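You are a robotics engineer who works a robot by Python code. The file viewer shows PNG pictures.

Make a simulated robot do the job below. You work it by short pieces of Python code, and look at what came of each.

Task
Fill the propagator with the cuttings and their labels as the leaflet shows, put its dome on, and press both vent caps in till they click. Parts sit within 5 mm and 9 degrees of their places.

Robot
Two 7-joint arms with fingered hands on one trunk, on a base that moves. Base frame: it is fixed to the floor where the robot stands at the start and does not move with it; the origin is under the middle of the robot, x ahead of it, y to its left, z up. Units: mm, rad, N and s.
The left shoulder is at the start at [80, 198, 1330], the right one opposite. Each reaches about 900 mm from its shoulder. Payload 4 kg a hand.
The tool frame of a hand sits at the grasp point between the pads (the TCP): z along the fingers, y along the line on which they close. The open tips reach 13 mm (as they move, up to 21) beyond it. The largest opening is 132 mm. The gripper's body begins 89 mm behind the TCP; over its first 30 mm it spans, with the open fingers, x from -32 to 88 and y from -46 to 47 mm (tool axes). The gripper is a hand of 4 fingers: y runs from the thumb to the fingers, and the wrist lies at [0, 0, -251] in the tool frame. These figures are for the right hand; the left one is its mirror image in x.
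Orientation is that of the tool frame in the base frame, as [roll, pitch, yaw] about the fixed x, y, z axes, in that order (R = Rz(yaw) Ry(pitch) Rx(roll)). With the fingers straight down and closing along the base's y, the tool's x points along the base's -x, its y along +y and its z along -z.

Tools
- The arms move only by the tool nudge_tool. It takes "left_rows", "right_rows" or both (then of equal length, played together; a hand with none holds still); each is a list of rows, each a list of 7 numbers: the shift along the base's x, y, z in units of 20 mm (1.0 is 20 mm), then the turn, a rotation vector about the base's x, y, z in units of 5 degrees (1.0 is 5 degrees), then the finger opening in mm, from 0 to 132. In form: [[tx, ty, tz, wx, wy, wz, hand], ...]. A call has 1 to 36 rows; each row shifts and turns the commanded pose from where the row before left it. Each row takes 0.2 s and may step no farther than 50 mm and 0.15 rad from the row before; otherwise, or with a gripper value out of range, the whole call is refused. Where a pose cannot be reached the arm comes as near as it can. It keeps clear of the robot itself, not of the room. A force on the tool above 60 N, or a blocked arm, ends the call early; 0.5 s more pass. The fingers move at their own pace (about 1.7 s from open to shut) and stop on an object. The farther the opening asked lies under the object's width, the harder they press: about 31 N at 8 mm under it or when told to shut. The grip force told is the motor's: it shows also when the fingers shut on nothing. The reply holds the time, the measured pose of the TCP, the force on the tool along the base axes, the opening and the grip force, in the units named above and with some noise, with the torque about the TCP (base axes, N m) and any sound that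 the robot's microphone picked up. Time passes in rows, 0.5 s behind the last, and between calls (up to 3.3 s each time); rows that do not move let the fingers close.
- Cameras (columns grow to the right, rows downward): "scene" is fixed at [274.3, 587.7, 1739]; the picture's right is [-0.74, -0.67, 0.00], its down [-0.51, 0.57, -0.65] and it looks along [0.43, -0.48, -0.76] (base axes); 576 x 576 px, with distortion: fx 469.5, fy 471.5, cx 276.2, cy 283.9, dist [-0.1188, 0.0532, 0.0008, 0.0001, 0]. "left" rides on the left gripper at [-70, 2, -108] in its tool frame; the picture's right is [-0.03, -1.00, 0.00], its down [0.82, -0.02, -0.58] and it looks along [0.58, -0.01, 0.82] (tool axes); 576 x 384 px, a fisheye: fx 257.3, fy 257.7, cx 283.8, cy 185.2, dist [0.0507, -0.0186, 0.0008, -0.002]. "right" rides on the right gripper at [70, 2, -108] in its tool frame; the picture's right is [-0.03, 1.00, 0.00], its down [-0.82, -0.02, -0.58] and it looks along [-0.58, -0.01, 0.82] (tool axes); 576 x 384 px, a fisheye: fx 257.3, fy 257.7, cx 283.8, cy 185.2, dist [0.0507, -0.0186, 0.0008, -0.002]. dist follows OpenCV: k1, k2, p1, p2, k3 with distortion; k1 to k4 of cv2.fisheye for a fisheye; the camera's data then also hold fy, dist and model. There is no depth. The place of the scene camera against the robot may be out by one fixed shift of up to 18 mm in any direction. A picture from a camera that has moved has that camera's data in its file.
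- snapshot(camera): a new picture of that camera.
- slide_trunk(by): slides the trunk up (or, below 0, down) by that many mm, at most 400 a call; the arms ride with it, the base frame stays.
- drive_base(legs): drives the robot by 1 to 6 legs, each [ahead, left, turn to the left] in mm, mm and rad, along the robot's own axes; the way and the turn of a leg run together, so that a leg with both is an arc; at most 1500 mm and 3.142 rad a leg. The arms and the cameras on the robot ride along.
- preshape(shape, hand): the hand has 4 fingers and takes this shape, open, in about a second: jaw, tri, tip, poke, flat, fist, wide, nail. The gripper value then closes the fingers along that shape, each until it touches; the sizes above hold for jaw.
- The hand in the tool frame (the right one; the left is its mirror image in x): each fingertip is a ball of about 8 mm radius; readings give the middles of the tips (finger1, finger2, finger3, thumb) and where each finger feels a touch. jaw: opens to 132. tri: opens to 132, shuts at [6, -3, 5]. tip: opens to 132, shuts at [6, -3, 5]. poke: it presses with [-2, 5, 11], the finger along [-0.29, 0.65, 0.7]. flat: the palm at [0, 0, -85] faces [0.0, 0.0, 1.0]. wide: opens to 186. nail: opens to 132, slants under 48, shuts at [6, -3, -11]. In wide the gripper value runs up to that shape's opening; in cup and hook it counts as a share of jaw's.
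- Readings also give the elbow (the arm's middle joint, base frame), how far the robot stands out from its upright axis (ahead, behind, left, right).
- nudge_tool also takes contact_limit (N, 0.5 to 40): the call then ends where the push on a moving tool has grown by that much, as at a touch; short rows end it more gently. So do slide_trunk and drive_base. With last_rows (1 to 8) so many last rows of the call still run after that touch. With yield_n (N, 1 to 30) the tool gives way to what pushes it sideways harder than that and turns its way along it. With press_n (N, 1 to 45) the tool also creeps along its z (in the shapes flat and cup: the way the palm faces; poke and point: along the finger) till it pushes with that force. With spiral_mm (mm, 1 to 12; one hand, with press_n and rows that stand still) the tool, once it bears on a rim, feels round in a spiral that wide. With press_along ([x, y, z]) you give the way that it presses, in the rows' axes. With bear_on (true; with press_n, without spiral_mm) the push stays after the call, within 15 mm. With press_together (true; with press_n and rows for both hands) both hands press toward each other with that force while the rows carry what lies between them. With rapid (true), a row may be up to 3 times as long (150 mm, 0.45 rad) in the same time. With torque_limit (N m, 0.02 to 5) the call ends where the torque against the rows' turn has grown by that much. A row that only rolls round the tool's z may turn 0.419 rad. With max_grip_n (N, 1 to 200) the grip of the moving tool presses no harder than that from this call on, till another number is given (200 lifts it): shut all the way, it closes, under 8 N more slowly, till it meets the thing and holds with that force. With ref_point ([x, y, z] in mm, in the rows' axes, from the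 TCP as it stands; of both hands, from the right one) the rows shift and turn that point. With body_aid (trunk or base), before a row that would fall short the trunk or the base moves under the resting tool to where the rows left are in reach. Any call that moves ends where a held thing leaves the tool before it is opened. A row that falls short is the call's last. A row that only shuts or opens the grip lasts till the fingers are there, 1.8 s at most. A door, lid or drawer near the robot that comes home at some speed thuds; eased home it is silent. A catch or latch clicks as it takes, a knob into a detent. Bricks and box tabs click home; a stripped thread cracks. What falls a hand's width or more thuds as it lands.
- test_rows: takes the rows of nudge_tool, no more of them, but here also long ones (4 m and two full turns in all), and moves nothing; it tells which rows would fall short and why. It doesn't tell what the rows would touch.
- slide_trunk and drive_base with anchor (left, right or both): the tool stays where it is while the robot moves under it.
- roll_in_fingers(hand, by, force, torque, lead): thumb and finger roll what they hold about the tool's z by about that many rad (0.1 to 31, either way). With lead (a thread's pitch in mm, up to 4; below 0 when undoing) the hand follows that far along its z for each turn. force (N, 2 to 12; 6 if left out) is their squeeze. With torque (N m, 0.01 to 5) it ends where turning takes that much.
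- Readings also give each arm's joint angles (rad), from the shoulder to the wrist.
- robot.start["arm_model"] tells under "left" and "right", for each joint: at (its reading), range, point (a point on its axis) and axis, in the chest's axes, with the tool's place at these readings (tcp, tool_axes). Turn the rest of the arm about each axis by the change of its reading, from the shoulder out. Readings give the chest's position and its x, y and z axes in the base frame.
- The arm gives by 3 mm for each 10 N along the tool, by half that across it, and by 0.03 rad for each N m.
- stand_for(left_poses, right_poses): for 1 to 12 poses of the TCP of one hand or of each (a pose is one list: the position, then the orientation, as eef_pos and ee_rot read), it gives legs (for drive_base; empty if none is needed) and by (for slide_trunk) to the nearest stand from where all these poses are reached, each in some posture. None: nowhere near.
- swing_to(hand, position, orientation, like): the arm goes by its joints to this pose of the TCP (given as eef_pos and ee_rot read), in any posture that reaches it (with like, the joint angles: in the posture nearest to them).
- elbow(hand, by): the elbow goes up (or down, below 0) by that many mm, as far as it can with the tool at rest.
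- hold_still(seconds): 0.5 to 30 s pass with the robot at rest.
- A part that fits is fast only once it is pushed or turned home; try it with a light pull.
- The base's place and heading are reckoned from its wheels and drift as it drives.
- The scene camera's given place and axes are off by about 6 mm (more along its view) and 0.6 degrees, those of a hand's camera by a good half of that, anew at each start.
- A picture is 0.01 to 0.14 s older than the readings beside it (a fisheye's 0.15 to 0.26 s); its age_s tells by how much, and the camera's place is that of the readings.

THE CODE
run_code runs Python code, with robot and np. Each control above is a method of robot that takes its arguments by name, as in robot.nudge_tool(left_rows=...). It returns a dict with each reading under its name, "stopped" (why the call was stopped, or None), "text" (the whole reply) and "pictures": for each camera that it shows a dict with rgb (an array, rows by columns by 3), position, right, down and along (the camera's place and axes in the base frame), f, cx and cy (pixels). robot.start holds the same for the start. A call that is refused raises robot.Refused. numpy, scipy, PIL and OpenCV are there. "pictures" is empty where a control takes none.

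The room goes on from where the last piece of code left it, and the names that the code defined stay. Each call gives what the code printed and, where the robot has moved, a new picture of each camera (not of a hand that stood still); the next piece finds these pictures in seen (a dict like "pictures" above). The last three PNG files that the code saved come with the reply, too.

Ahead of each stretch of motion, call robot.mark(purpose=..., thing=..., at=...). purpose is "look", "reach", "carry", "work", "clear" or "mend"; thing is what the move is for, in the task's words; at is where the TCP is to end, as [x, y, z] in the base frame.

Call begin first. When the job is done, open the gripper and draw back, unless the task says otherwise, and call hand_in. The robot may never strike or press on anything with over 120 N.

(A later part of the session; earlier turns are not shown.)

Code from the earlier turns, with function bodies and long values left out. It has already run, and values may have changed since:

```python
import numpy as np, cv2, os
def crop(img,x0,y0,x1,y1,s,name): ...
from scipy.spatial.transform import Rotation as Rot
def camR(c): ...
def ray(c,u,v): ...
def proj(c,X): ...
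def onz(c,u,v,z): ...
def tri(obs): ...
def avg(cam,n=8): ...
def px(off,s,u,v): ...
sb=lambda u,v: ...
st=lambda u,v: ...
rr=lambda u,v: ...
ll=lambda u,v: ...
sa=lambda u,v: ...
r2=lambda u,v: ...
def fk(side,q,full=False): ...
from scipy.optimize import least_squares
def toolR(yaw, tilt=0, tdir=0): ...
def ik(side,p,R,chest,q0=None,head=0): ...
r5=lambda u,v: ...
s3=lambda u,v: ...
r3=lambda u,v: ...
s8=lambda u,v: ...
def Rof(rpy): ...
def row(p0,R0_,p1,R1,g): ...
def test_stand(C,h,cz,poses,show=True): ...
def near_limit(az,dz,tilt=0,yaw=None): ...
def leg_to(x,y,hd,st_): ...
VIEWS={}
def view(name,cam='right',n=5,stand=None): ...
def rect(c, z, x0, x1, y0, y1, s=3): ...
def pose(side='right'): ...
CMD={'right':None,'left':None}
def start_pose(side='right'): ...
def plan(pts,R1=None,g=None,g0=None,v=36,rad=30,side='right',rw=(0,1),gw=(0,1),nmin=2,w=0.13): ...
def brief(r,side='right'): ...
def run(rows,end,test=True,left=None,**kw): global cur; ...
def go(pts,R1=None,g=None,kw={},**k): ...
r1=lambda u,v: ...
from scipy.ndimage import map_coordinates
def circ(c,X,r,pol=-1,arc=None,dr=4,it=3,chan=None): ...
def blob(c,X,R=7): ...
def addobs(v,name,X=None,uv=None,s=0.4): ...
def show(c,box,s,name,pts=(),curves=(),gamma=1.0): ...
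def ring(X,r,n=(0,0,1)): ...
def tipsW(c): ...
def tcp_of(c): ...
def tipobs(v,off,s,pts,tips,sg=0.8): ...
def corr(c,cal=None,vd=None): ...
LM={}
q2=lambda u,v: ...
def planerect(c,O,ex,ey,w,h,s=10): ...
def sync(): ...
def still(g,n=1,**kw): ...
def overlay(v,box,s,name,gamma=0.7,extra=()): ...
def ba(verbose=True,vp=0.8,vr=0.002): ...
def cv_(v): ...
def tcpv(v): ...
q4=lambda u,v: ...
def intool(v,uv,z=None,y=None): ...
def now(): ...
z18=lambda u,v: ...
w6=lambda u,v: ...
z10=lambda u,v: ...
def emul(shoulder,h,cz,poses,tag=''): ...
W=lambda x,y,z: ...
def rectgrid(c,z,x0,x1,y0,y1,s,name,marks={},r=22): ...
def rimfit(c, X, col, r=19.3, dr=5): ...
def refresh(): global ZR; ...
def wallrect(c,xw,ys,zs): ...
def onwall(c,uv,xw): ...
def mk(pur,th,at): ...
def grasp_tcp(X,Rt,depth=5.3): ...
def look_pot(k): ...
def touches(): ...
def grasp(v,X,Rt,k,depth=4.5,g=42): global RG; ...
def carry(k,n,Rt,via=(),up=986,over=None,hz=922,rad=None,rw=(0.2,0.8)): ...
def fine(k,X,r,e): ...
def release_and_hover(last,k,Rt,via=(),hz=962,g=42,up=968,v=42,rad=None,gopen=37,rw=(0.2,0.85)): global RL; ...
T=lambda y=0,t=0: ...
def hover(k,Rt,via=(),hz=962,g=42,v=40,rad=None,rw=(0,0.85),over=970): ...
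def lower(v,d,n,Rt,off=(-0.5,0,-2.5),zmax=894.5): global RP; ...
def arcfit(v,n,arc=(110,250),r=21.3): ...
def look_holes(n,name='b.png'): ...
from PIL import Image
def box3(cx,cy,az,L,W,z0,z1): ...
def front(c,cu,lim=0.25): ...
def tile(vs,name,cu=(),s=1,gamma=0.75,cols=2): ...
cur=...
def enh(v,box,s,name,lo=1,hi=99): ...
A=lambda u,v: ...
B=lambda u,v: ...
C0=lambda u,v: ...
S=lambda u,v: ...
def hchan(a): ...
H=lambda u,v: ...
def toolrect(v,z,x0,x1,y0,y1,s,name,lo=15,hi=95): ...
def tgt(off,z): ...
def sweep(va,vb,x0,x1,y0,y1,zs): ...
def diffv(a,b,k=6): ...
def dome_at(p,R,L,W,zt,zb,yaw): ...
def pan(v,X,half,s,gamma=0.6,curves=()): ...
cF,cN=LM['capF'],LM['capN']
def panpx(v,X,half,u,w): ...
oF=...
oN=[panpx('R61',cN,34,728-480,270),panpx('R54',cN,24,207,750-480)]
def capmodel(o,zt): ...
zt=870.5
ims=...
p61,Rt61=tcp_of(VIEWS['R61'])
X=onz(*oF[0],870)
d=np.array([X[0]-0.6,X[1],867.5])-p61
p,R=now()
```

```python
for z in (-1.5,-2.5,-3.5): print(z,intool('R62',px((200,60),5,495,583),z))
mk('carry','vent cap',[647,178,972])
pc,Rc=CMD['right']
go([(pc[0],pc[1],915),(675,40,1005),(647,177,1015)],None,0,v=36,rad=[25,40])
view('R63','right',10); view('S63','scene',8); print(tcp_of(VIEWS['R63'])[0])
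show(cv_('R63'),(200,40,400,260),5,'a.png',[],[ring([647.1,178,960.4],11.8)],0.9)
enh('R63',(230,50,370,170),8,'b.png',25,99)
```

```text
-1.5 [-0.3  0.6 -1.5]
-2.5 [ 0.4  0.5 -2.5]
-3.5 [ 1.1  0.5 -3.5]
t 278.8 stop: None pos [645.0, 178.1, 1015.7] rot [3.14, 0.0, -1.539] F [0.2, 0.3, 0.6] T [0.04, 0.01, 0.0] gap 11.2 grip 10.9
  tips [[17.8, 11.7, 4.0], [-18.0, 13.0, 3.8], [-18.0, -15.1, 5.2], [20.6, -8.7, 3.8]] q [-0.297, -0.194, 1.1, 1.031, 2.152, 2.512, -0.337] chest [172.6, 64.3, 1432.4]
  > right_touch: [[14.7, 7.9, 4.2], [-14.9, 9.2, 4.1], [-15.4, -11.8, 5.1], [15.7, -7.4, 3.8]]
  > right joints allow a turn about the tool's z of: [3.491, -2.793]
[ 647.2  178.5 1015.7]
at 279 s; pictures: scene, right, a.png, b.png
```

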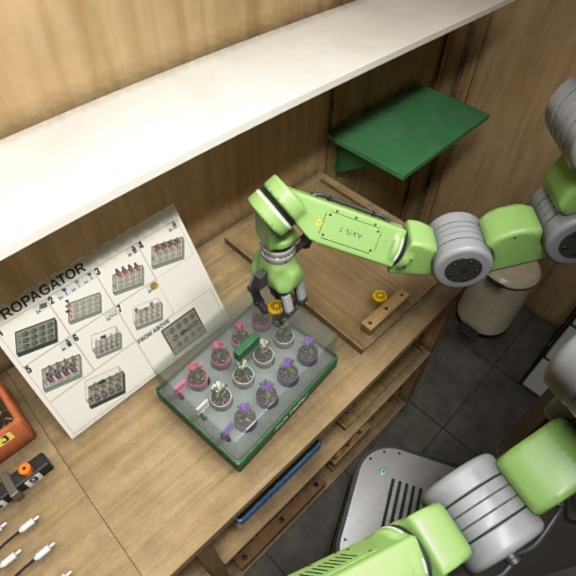

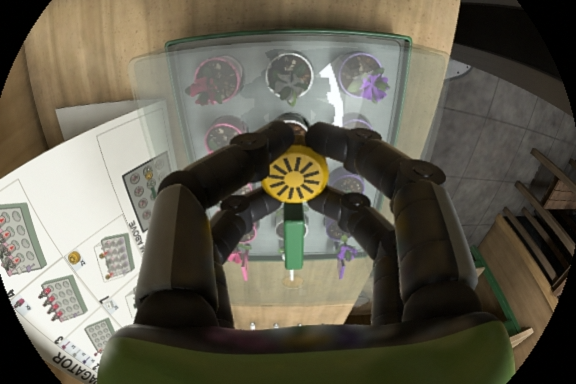

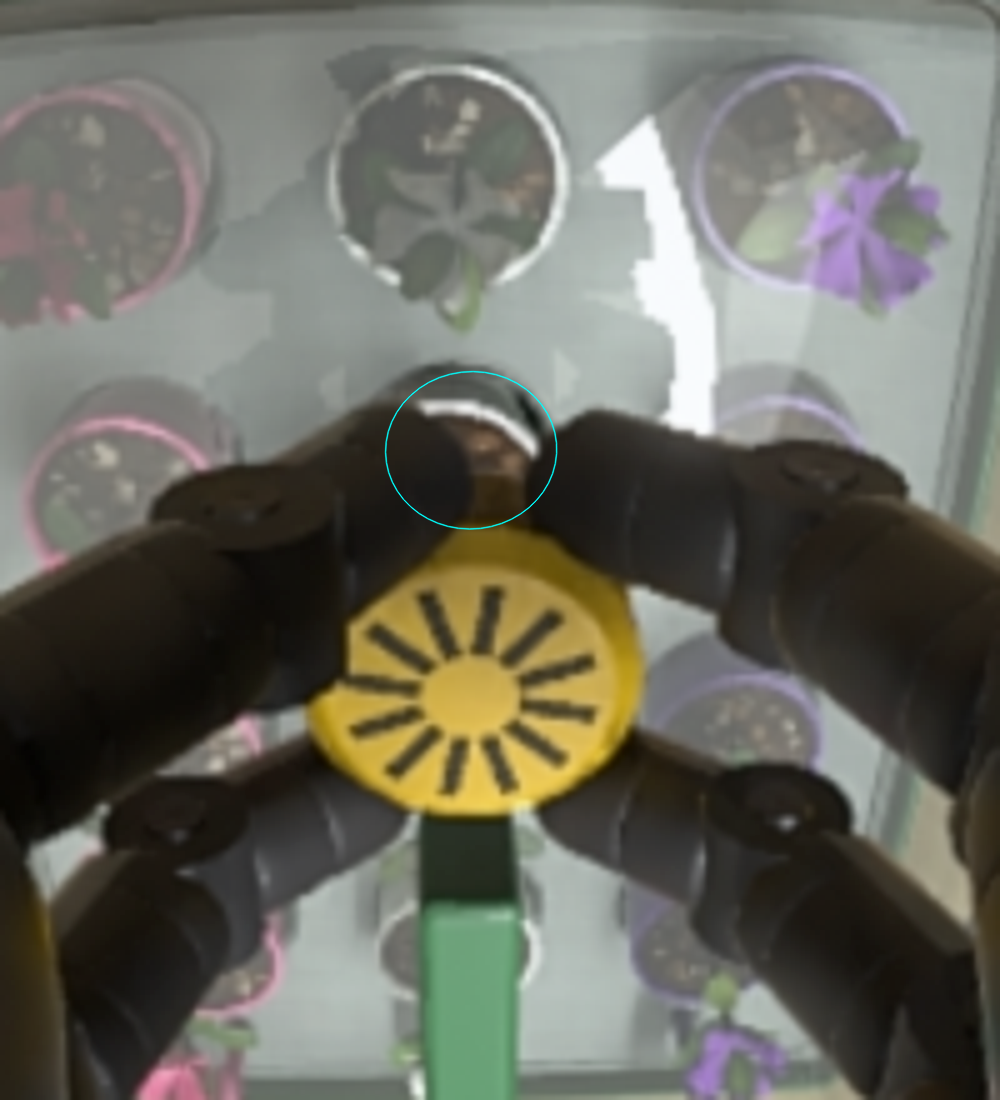

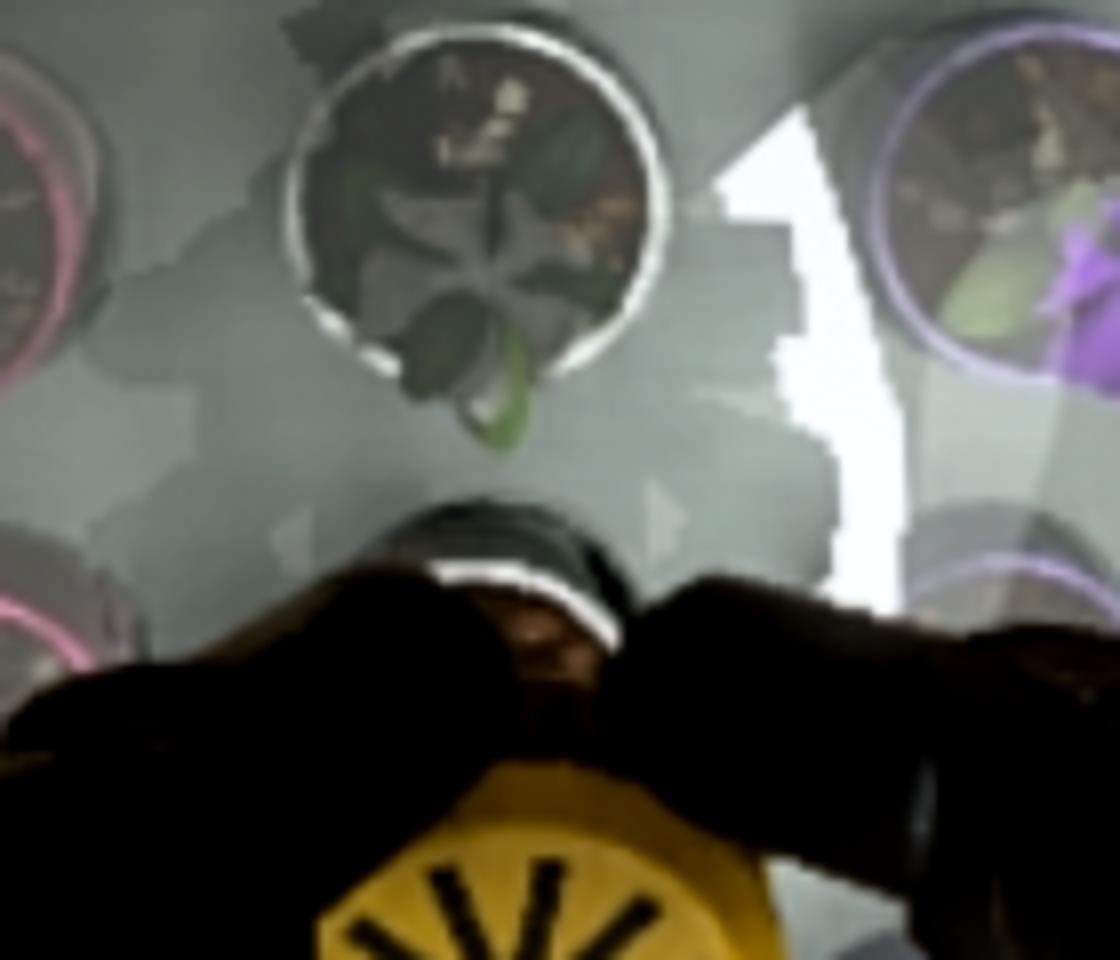

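```python
r=robot.snapshot(camera='right'); print(r['text'][:600])
def capfit(v,X0,ph0,frame='tool',name=None,fixz=False,par=None):
    c=corr(VIEWS[v]); p,R=tcp_of(VIEWS[v]); g=c['rgb'].astype(float)[...,0]
    if frame!='tool': p,R=np.zeros(3),np.diag([1,-1,-1.]); X0=R@X0
    a=np.arange(-13.6,13.7,0.4); U,V=np.meshgrid(a,a); m=np.hypot(U,V)<13.4; U,V=U[m],V[m]; rr=np.hypot(U,V); th=np.arctan2(V,U)
    def T(ph,r0,r1,w):
        dt=(th-ph+np.pi/12)%(np.pi/6)-np.pi/12; al=rr*np.cos(dt); ac=rr*np.sin(dt); sg=lambda x:1/(1+np.exp(-x/0.22))
        return sg(al-r0)*sg(r1-al)*sg(w-abs(ac))
    def W(x):
        Rc=Rot.from_rotvec([x[3],x[4],0]).as_matrix(); return p+(x[:3]+np.stack([U,V,0*U],1)@Rc.T)@R.T
    def res(x):
        pr=par if par is not None else x[6:9]
        uv=proj(c,W(x)); I=map_coordinates(g,[uv[:,1],uv[:,0]],order=3); t=T(x[5],*pr); A_=np.stack([t,t*0+1,U,V],1)
        e=I-A_@np.linalg.lstsq(A_,I,rcond=None)[0]
        return np.r_[e/I.std(),(x[2]-X0[2])*(50 if fixz else 0),x[3:5]*(500 if fixz else 0)]
    best=None
    for ph in (np.arange(0,30,5) if ph0 is None else [ph0]):
        s=least_squares(res,np.r_[X0,0,0,np.radians(ph),5.2,12.6,0.8],x_scale=[1,1,2,.1,.1,.05,1,1,.2],diff_step=None,loss='soft_l1')
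        if best is None or s.cost<best.cost: best=s
    x=best.x; print(v,'centre',np.round(x[:3] if frame=='tool' else R@x[:3],2),'tilt about x,y',np.round(np.degrees(x[3:5]),1),'par',np.round(x[6:9],2) if par is None else '','cost',round(best.cost/len(U),4))
    return x
x62=capfit('R62',np.array([0.3,0.5,-2.3]),None,fixz=True)
SL=x62[6:9]
x62=capfit('R62',np.array([0.3,0.5,-2.3]),None,par=SL)
x63=capfit('R63',intool('R63',(293.6,178.6),-2.3),None,par=SL)
x61=capfit('R61',np.array([756.8,-72.7,870]),None,'base',par=SL)
```

```text
taken
R62 centre [ 0.1  0.4 -2.3] tilt about x,y [0. 0.] par [ 4.9 12.8  1. ] cost 0.0133
R62 centre [ 0.2  0.4 -2.5] tilt about x,y [0.3 0.3] par  cost 0.0131
R63 centre [-0.7 -2.  -3.3] tilt about x,y [-0.3  0.7] par  cost 0.0207
code106:15: RuntimeWarning: invalid value encountered in divide
  return np.r_[e/I.std(),(x[2]-X0[2])*(50 if fixz else 0),x[3:5]*(500 if fixz else 0)]
R61 centre [ 703.9  535.9 -206.2] tilt about x,y [123.9 604.3] par  cost 0.0027
at 279 s; pictures: none, as the robot has not moved
```

```python
p63,Rt63=tcp_of(VIEWS['R63']); X=p63+Rt63@x63[:3]
show(cv_('R63'),(240,110,350,220),9,'a.png',[],[ring(X,15),ring(X-[0,0,3],17.8),ring(X-[0,0,14],17.8)],0.6)
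toolrect('R63',55,-200,90,-125,125,4,'b.png',20,97)
toolrect('R63',55,-10,35,-25,25,20,'c.png',5,80)
```

```text
at 279 s; pictures: a.png, b.png, c.png
```

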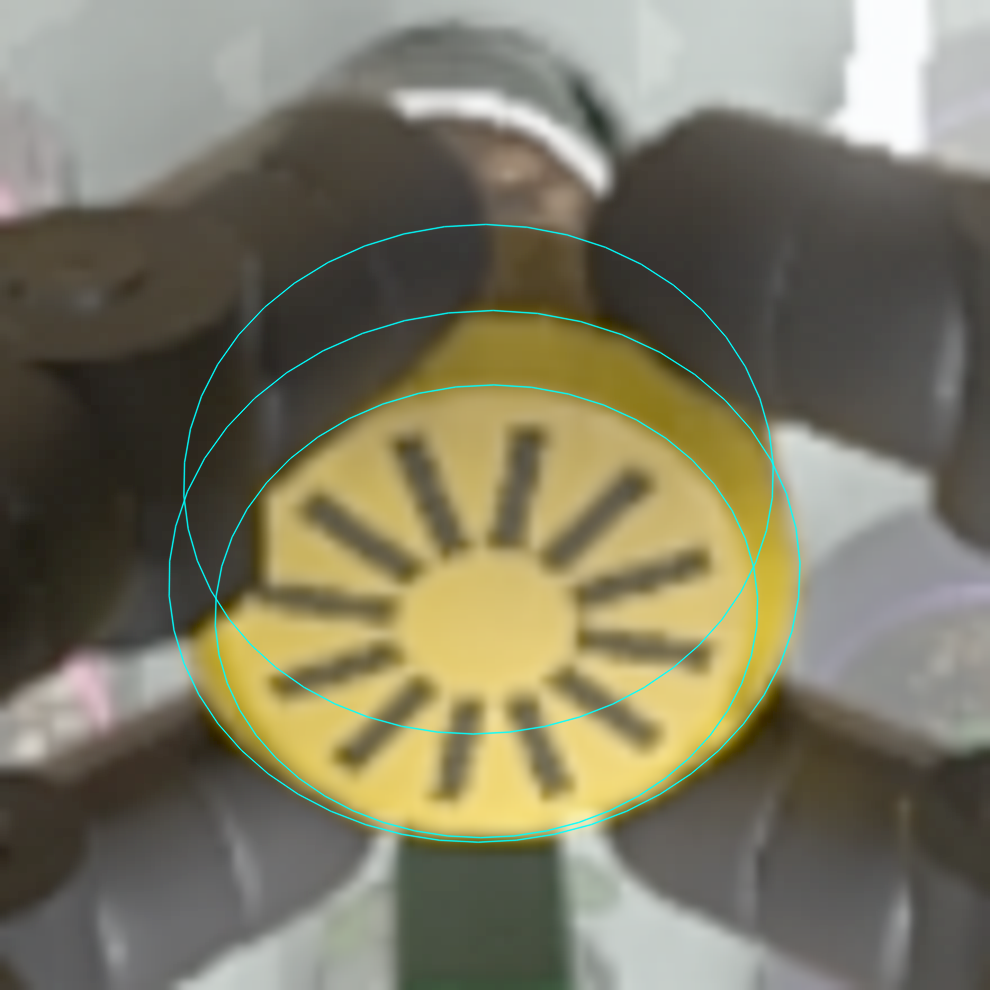

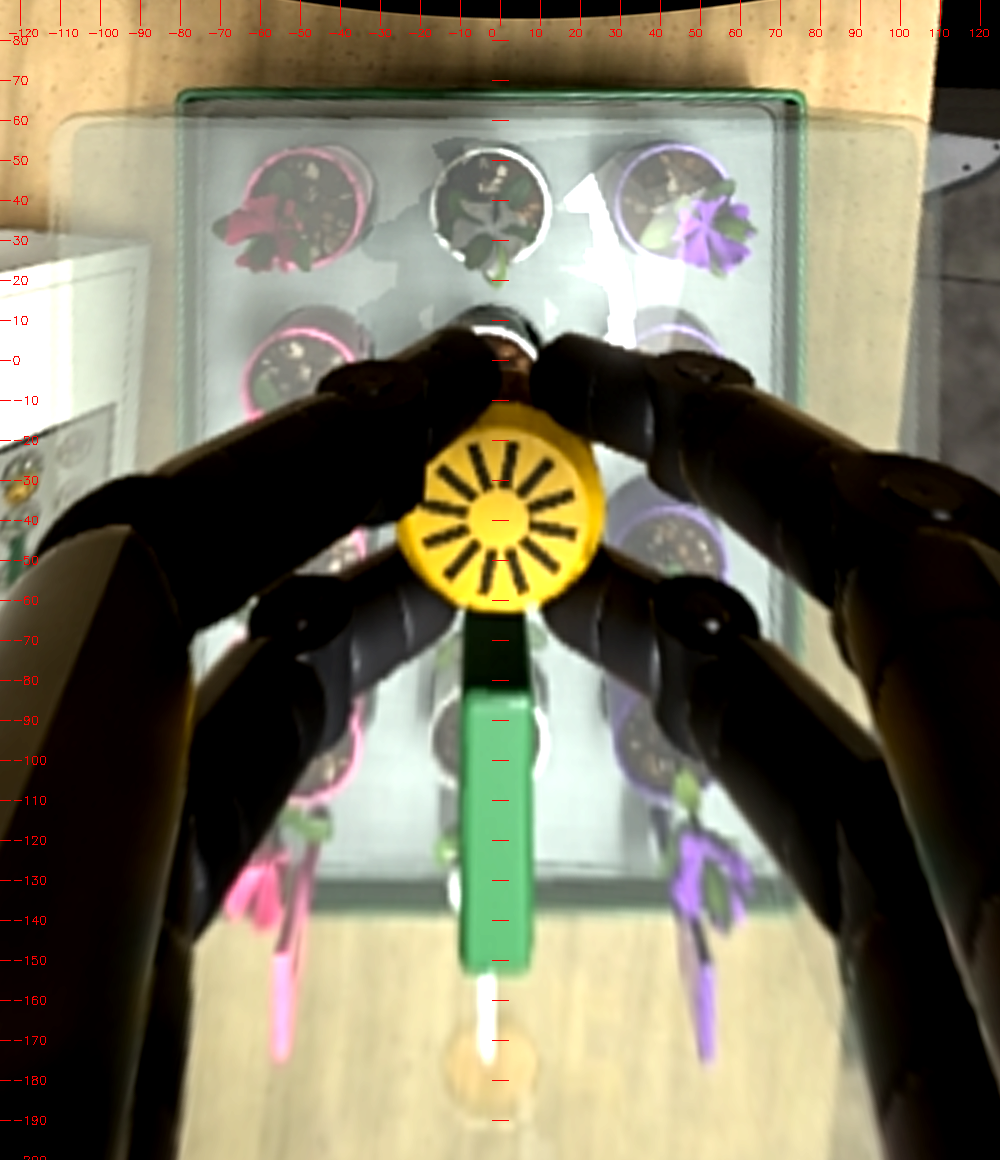

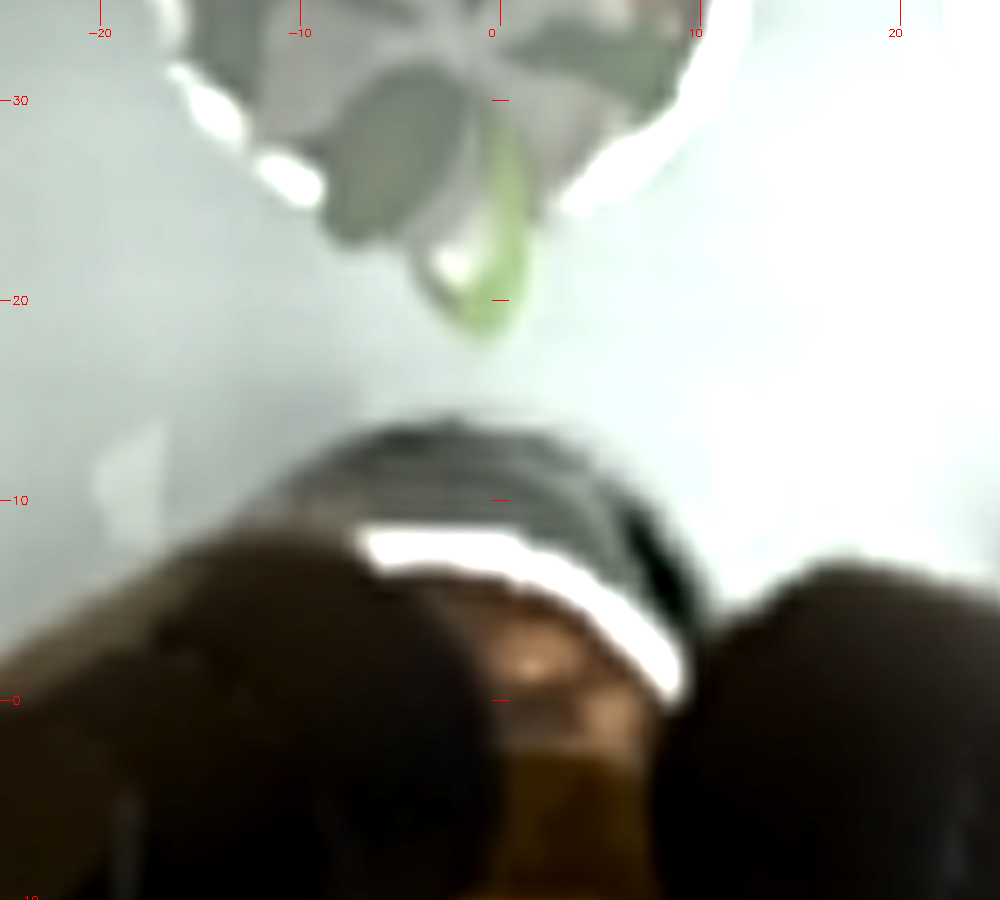

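```python
view('R63b','right',30)
toolrect('R63b',55,-10,35,-25,25,20,'a.png',48,90)
toolrect('R63b',55,-10,35,-25,25,20,'b.png',25,50)
toolrect('R63b',55,-205,-140,-30,30,15,'c.png',30,97)
```

```text
at 279 s; pictures: a.png, b.png, c.png
```

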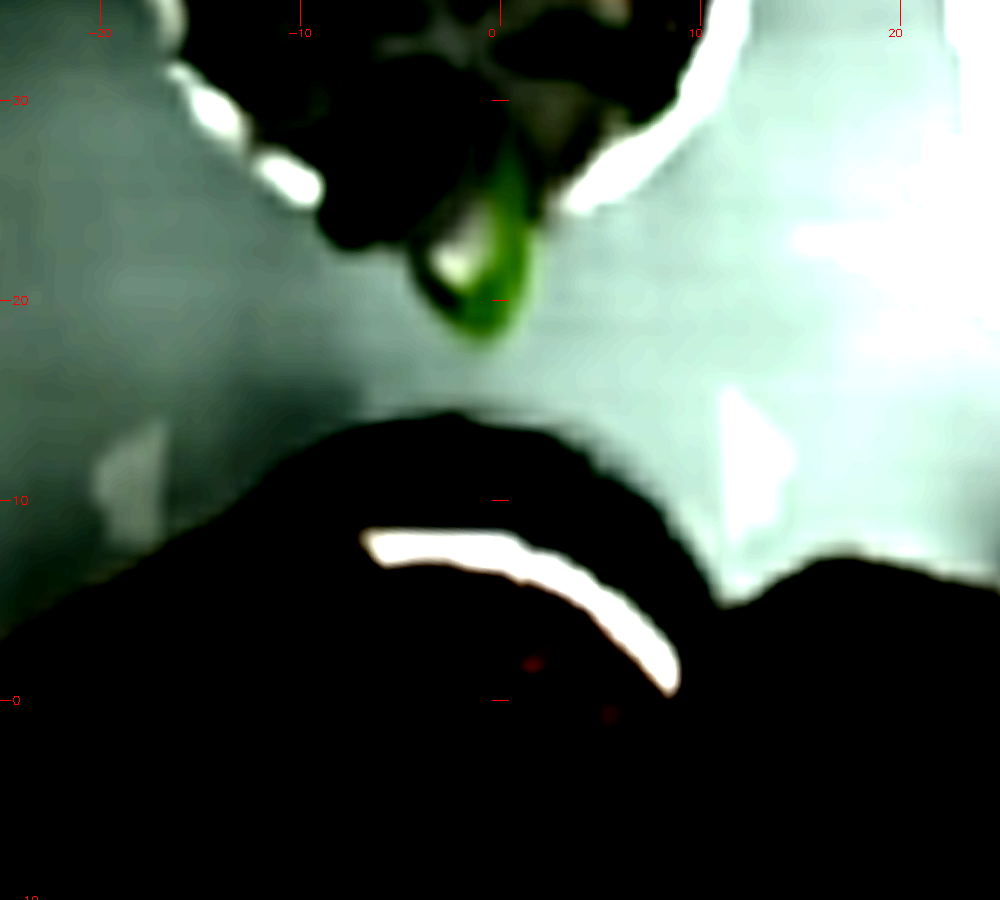

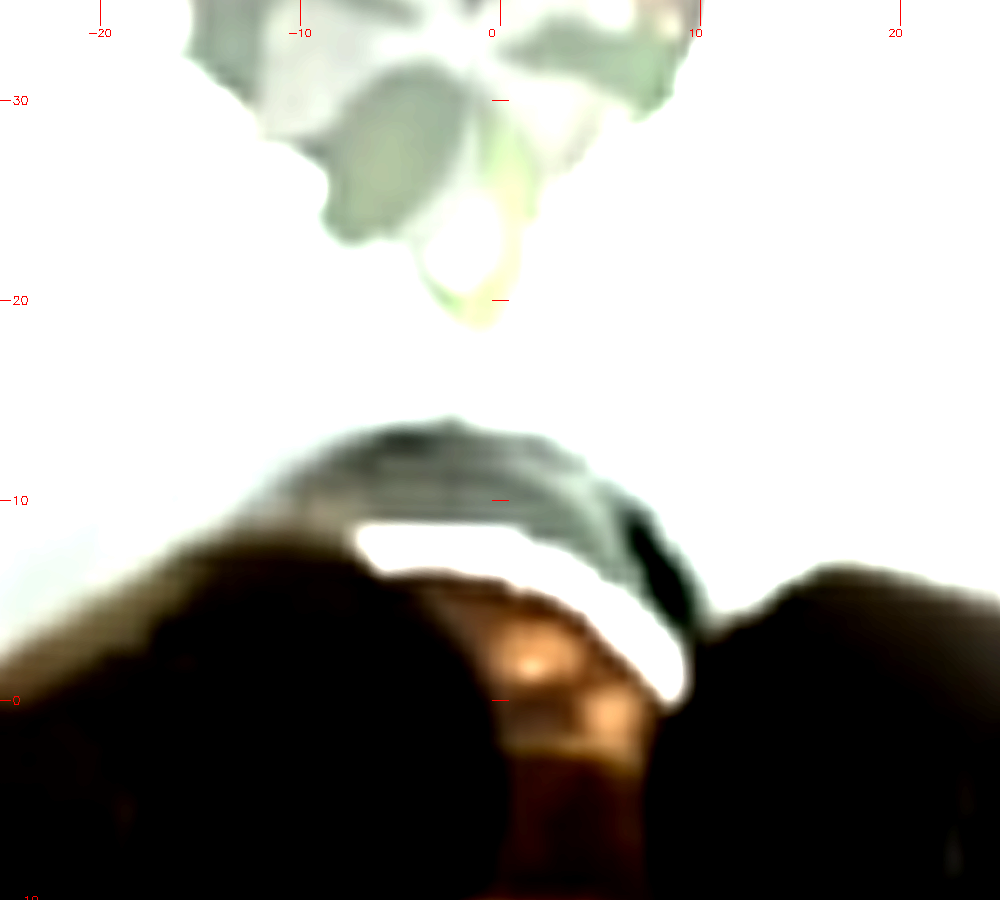

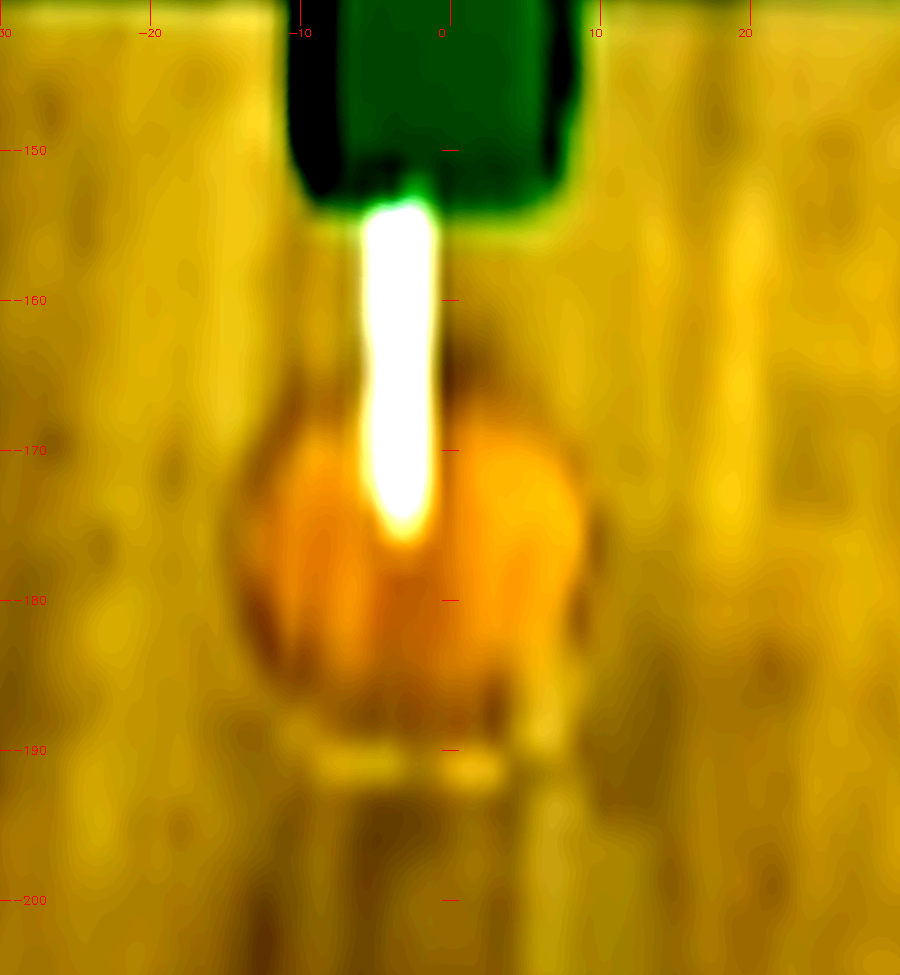

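```python
pc,Rc=CMD['right']; d=Rc@[3.8,0.8,0]; print(pc,d)
go([pc+d+[0,0,-14],pc+d+[0,0,-26]],None,0,v=12,rad=8)
pc2=CMD['right'][0]
go([pc2+[0,0,-19]],None,0,kw=dict(contact_limit=4),v=2.5)
view('R64','right',10); view('S64','scene',8); print(tcp_of(VIEWS['R64'])[0])
x64=capfit('R64',x63[:3],np.degrees(x63[5]),par=SL)
show(cv_('R64'),(200,60,400,260),5,'a.png',[],[],0.8)
```

```text
[ 647.  177. 1015.] [-0.7 -3.8  0. ]
t 280.1 stop: None pos [645.3, 173.7, 990.2] rot [3.14, 0.0, -1.539] F [-0.2, -0.4, 0.4] T [-0.05, -0.02, 0.01] gap 11.2 grip 11.4
  tips [[17.8, 11.7, 4.0], [-18.0, 13.0, 3.8], [-18.0, -15.1, 5.2], [20.6, -8.7, 3.8]] q [-0.29, -0.188, 1.011, 1.07, 2.217, 2.426, -0.279] chest [172.6, 64.3, 1432.4]
  > right_touch: [[15.4, 7.7, 4.2], [-15.1, 9.1, 3.9], [-15.0, -12.2, 4.2], [16.0, -6.2, 4.1]]
  > right joints allow a turn about the tool's z of: [3.665, -2.967]
t 282.2 stop: stopped in row 8 (right hand): the force on the tool changed by as much as was asked; the commanded pose now lies on the row's line, as far along as the tool got pos [644.8, 174.4, 980.1] rot [3.14, 0.0, -1.539] F [-1.1, 0.8, 0.4] T [0.01, 0.02, 0.01] gap 12.1 grip 14.8
  tips [[17.8, 11.7, 4.0], [-18.0, 13.0, 3.8], [-17.5, -14.4, 4.3], [19.7, -8.2, 3.5]] q [-0.291, -0.176, 0.972, 1.079, 2.243, 2.389, -0.253] chest [172.8, 64.7, 1432.4]
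  > right_touch: [[15.2, 9.4, 3.9], [-15.2, 9.4, 4.4], [-15.2, -12.0, 4.5], [17.1, -6.7, 2.7]]
  > right joints allow a turn about the tool's z of: [3.491, -2.967]
  > stopped in row 8 (right hand): the force on the tool changed by as much as was asked; the commanded pose now lies on the row's line, as far along as the tool got
[646.6 175.  979.3]
R64 centre [-0.9 -1.7 -3.5] tilt about x,y [0.  0.9] par  cost 0.0258
at 282 s; pictures: scene, right, a.png
```

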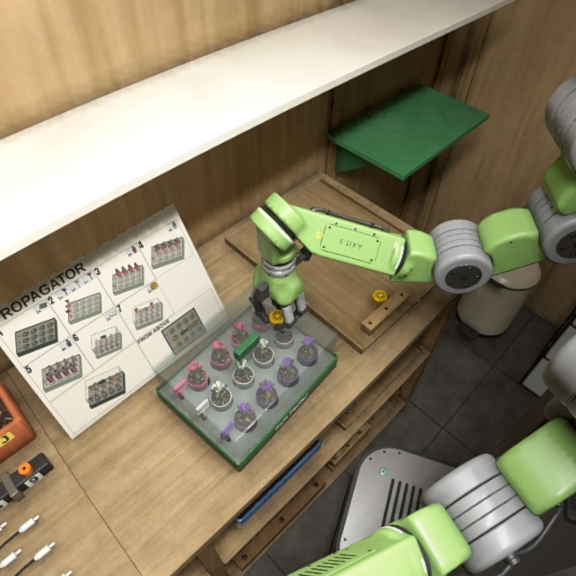

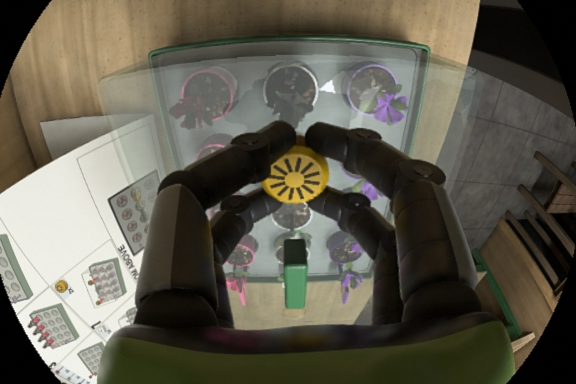

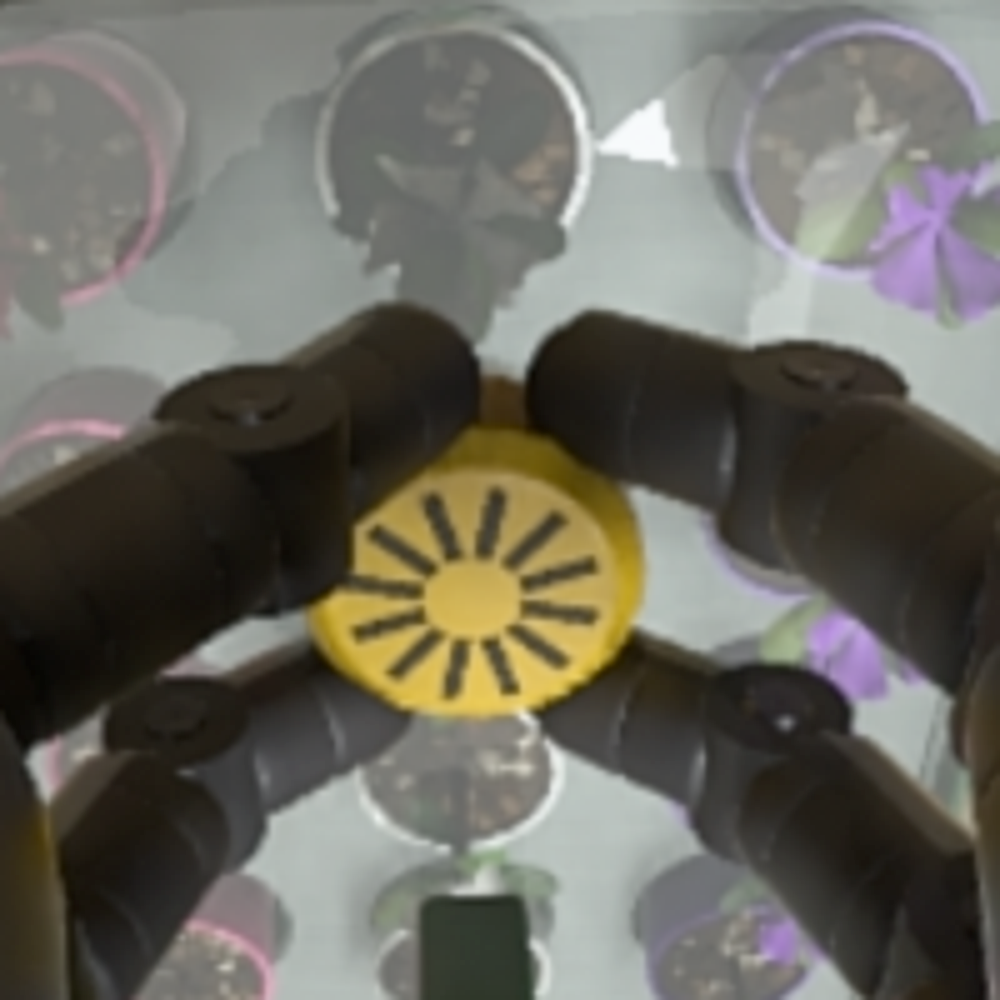

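```python
toolrect('R64',20,-130,80,-125,125,4,'b.png',20,97)
for z in (17,19,21,23):
    print(z,'handle near-bottom',intool('R64',px((200,60),5,473,895),z), 'R56',intool('R56',H(586,211),z+2.5))
show(cv_('S64'),(240,280,320,360),12,'a.png',[],[],0.8)
show(cv_('R64'),(260,220,330,330),9,'c.png',[],[],0.8)
```

```text
17 handle near-bottom [-65.3  -1.3  17. ] R56 [29.8 -1.4 19.5]
19 handle near-bottom [-67.4  -1.2  19. ] R56 [29.1 -1.3 21.5]
21 handle near-bottom [-69.5  -1.2  21. ] R56 [28.5 -1.3 23.5]
23 handle near-bottom [-71.7  -1.1  23. ] R56 [27.9 -1.2 25.5]
at 282 s; pictures: b.png, a.png, c.png
```

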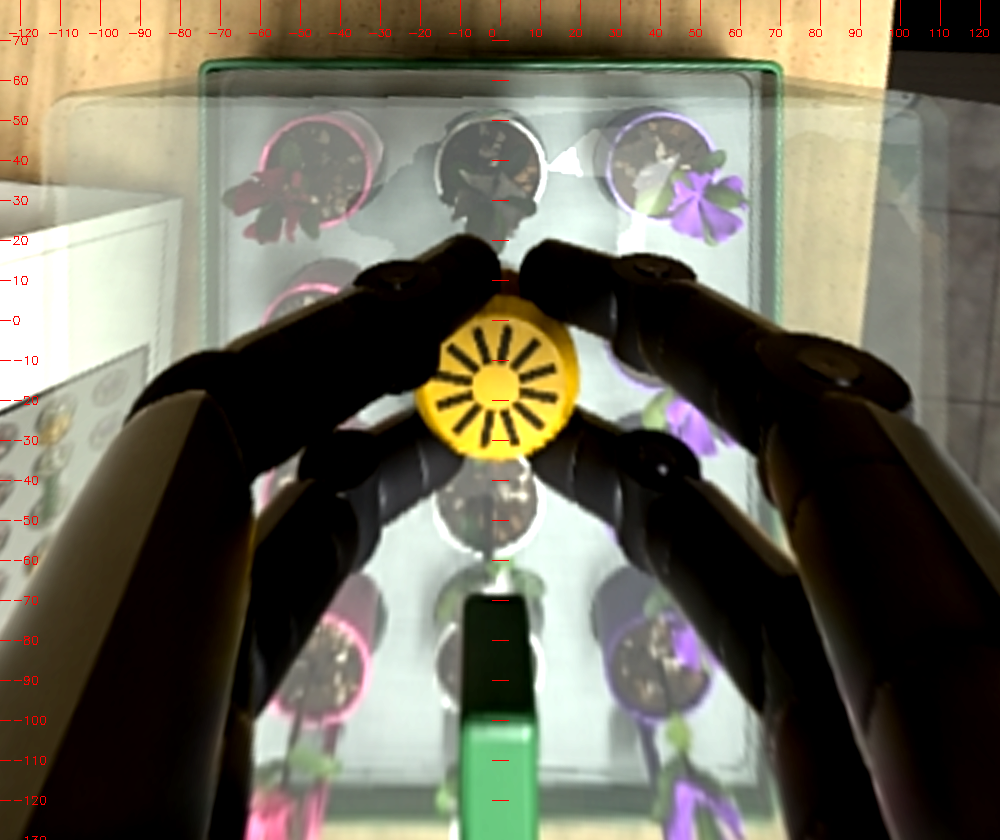

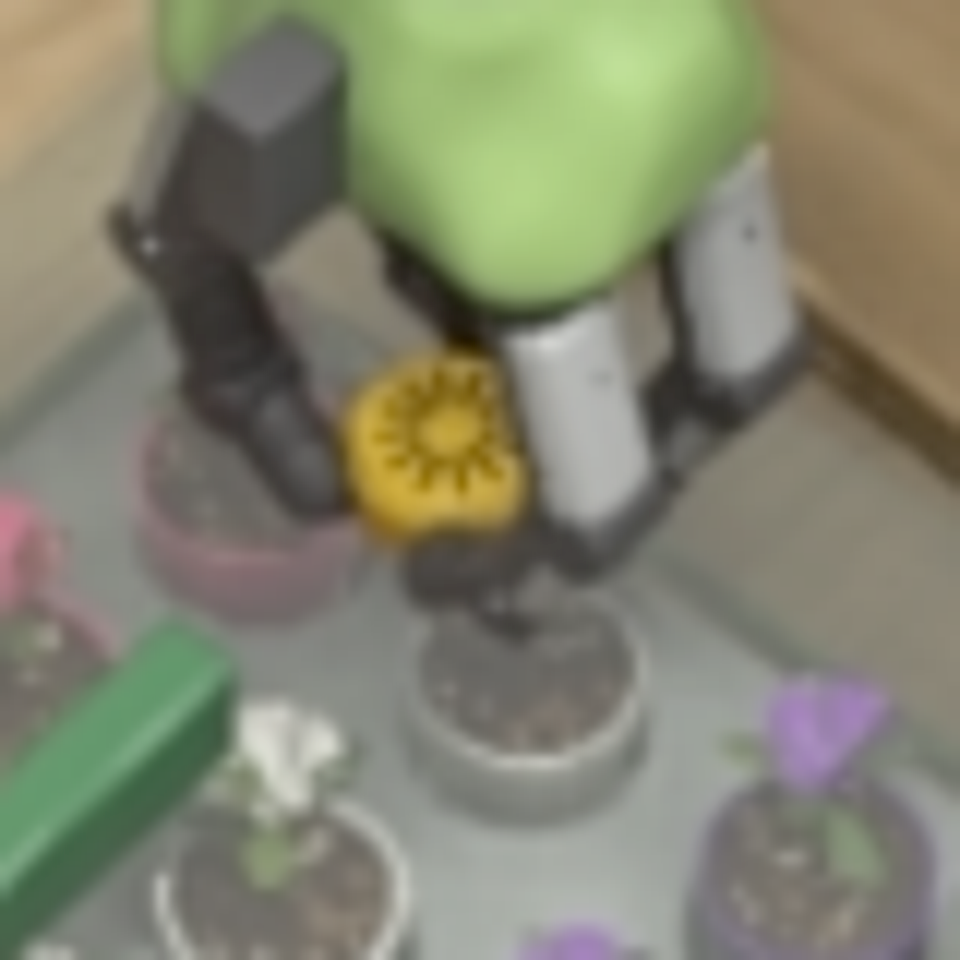

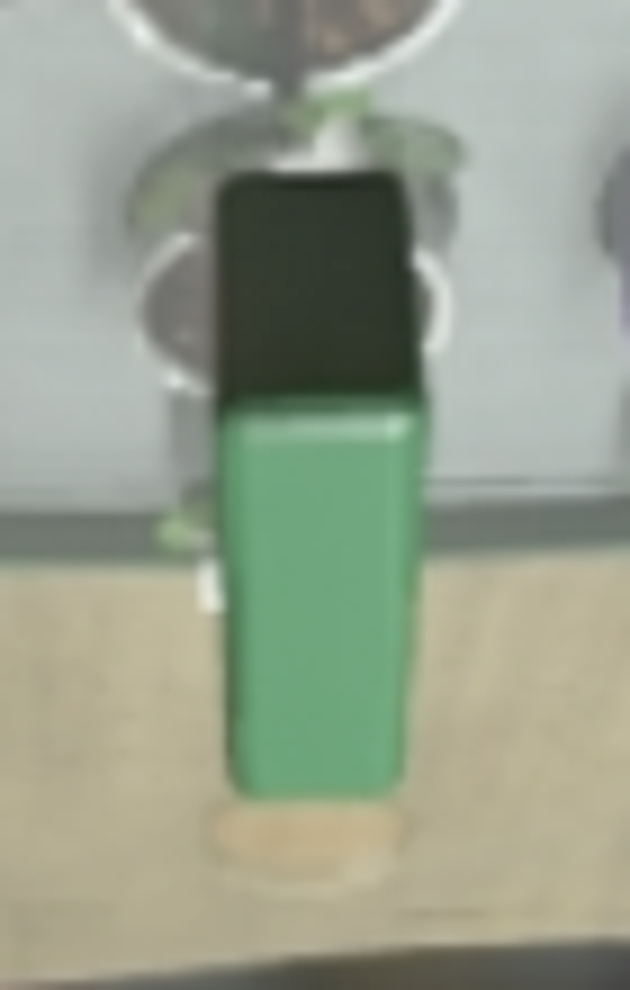

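```python
p,R=now()
mk('work','vent cap',[p[0],p[1],p[2]-7])
still(0,4,press_n=18,spiral_mm=3)
view('R65','right',10); view('S65','scene',8); print(tcp_of(VIEWS['R65'])[0])
x65=capfit('R65',x64[:3],np.degrees(x64[5]),par=SL)
show(cv_('R65'),(200,60,400,260),5,'a.png',[],[],0.8)
```

```text
t 299.3 stop: None pos [645.3, 177.2, 979.4] rot [-3.14, 0.003, -1.537] F [-0.1, -0.7, 0.9] T [0.05, -0.04, 0.0] gap 10.4 grip 11.2
  tips [[17.0, 10.1, 3.6], [-18.1, 11.7, 4.3], [-17.9, -16.7, 5.4], [20.4, -7.1, 2.8]] q [-0.295, -0.161, 0.951, 1.086, 2.243, 2.388, -0.248] chest [173.4, 64.8, 1432.8]
  > right_mean force: [-0.57, 1.31, 4.98]
  > right_touch: [[14.3, 7.6, 3.9], [-14.3, 9.3, 4.0], [-14.3, -12.7, 5.3], [16.7, -6.2, 4.6]]
  > right joints allow a turn about the tool's z of: [3.491, -2.967]
  > the right tool went since the first touch: [0.4, 2.8, 0.4]
[646.7 176.8 978.9]
R65 centre [-1.5 -2.  -3.1] tilt about x,y [0.3 0.9] par  cost 0.0413
at 299 s; pictures: scene, a.png
```

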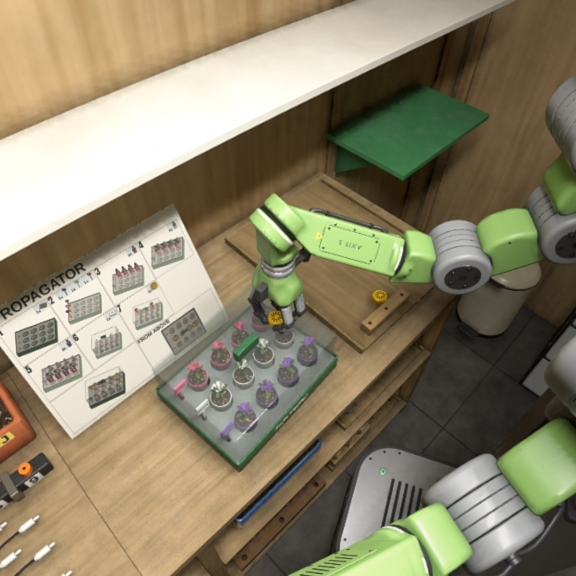

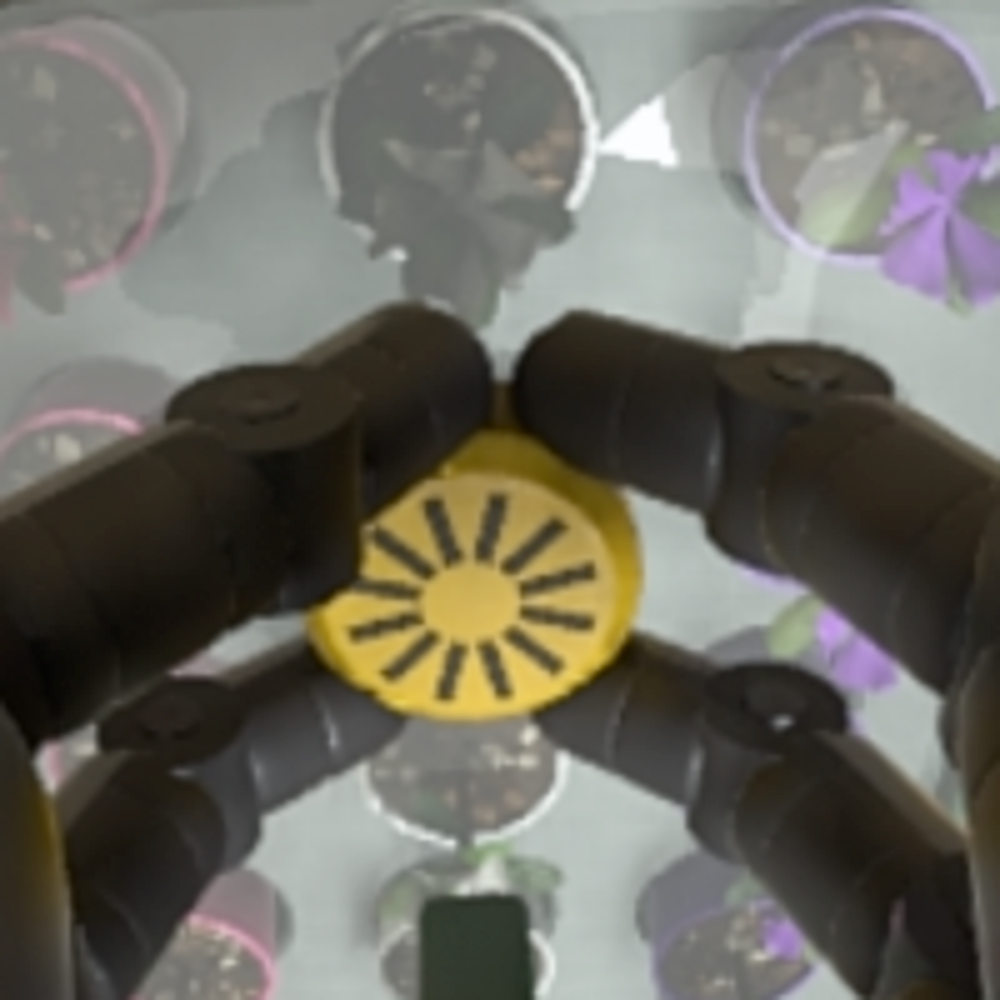

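```python
def shiftest(a,b,box):
    x0,y0,x1,y1=box; A_=VIEWS[a]['rgb'][y0:y1,x0:x1].astype(np.float32).mean(2); B_=VIEWS[b]['rgb'][y0:y1,x0:x1].astype(np.float32).mean(2)
    M=np.eye(2,3,dtype=np.float32); cc,M=cv2.findTransformECC(A_,B_,M,cv2.MOTION_TRANSLATION,(3,100,1e-6),None,1); return np.round(M[:,2],2),round(cc,3)
print('tray corner',shiftest('S61','S65',(222,445,258,475)),'tray left',shiftest('S61','S65',(150,380,172,405)),'handle',shiftest('S61','S65',(231,343,248,364)),'handle S64',shiftest('S61','S64',(231,343,248,364)))
p,R=now(); print(p)
mk('clear','vent cap',[p[0],p[1],p[2]+24])
still(32,1,max_grip_n=200)
print(touches())
p,R=now(); print(p)
go([p+[0,0,25]],None,32,v=12)
view('R66','right',10); view('S66','scene',8); p66,Rt66=tcp_of(VIEWS['R66']); print(p66)
show(cv_('R66'),(200,60,400,260),5,'a.png',[],[],0.8)
```

```text
tray corner (array([ 0.1, -0. ], dtype=float32), 0.986) tray left (array([-0.1, -0. ], dtype=float32), 0.969) handle (array([-0.3,  0.2], dtype=float32), 0.911) handle S64 (array([ 0. , -0.2], dtype=float32), 0.985)
[646.  177.  979.1]
t 300.8 stop: None pos [645.8, 177.4, 979.3] rot [3.139, 0.001, -1.54] F [-1.6, 0.1, 4.2] T [0.0, -0.06, -0.02] gap 27.2 grip 0.0
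  tips [[17.8, 20.0, 4.4], [-17.9, 19.4, 4.0], [-17.9, -19.2, 4.1], [17.6, -20.3, 4.3]] q [-0.297, -0.161, 0.951, 1.084, 2.243, 2.389, -0.248] chest [172.1, 63.1, 1434.1]
  > right_mean force: [-0.1, -0.11, 2.13]
  > right_touch: [[23.1, 19.7, 13.6], [-13.9, 17.9, 14.3], [-18.3, -18.7, 14.6], [19.6, -22.1, 13.2]]
  > right joints allow a turn about the tool's z of: [3.491, -2.967]
4
[646.5 177.3 979.1]
t 302.9 stop: None pos [647.1, 178.3, 1000.1] rot [3.139, 0.001, -1.54] F [0.3, -0.7, -0.2] T [0.01, -0.01, 0.0] gap 31.4 grip 0.0
  tips [[18.2, 24.5, 6.3], [-18.4, 23.5, 5.3], [-17.6, -24.4, 6.2], [18.4, -24.1, 4.9]] q [-0.295, -0.173, 1.025, 1.063, 2.183, 2.47, -0.307] chest [172.0, 62.9, 1434.1]
  > right joints allow a turn about the tool's z of: [3.491, -2.967]
[ 647.4  177.6 1000.9]
at 303 s; pictures: scene, right, a.png
```

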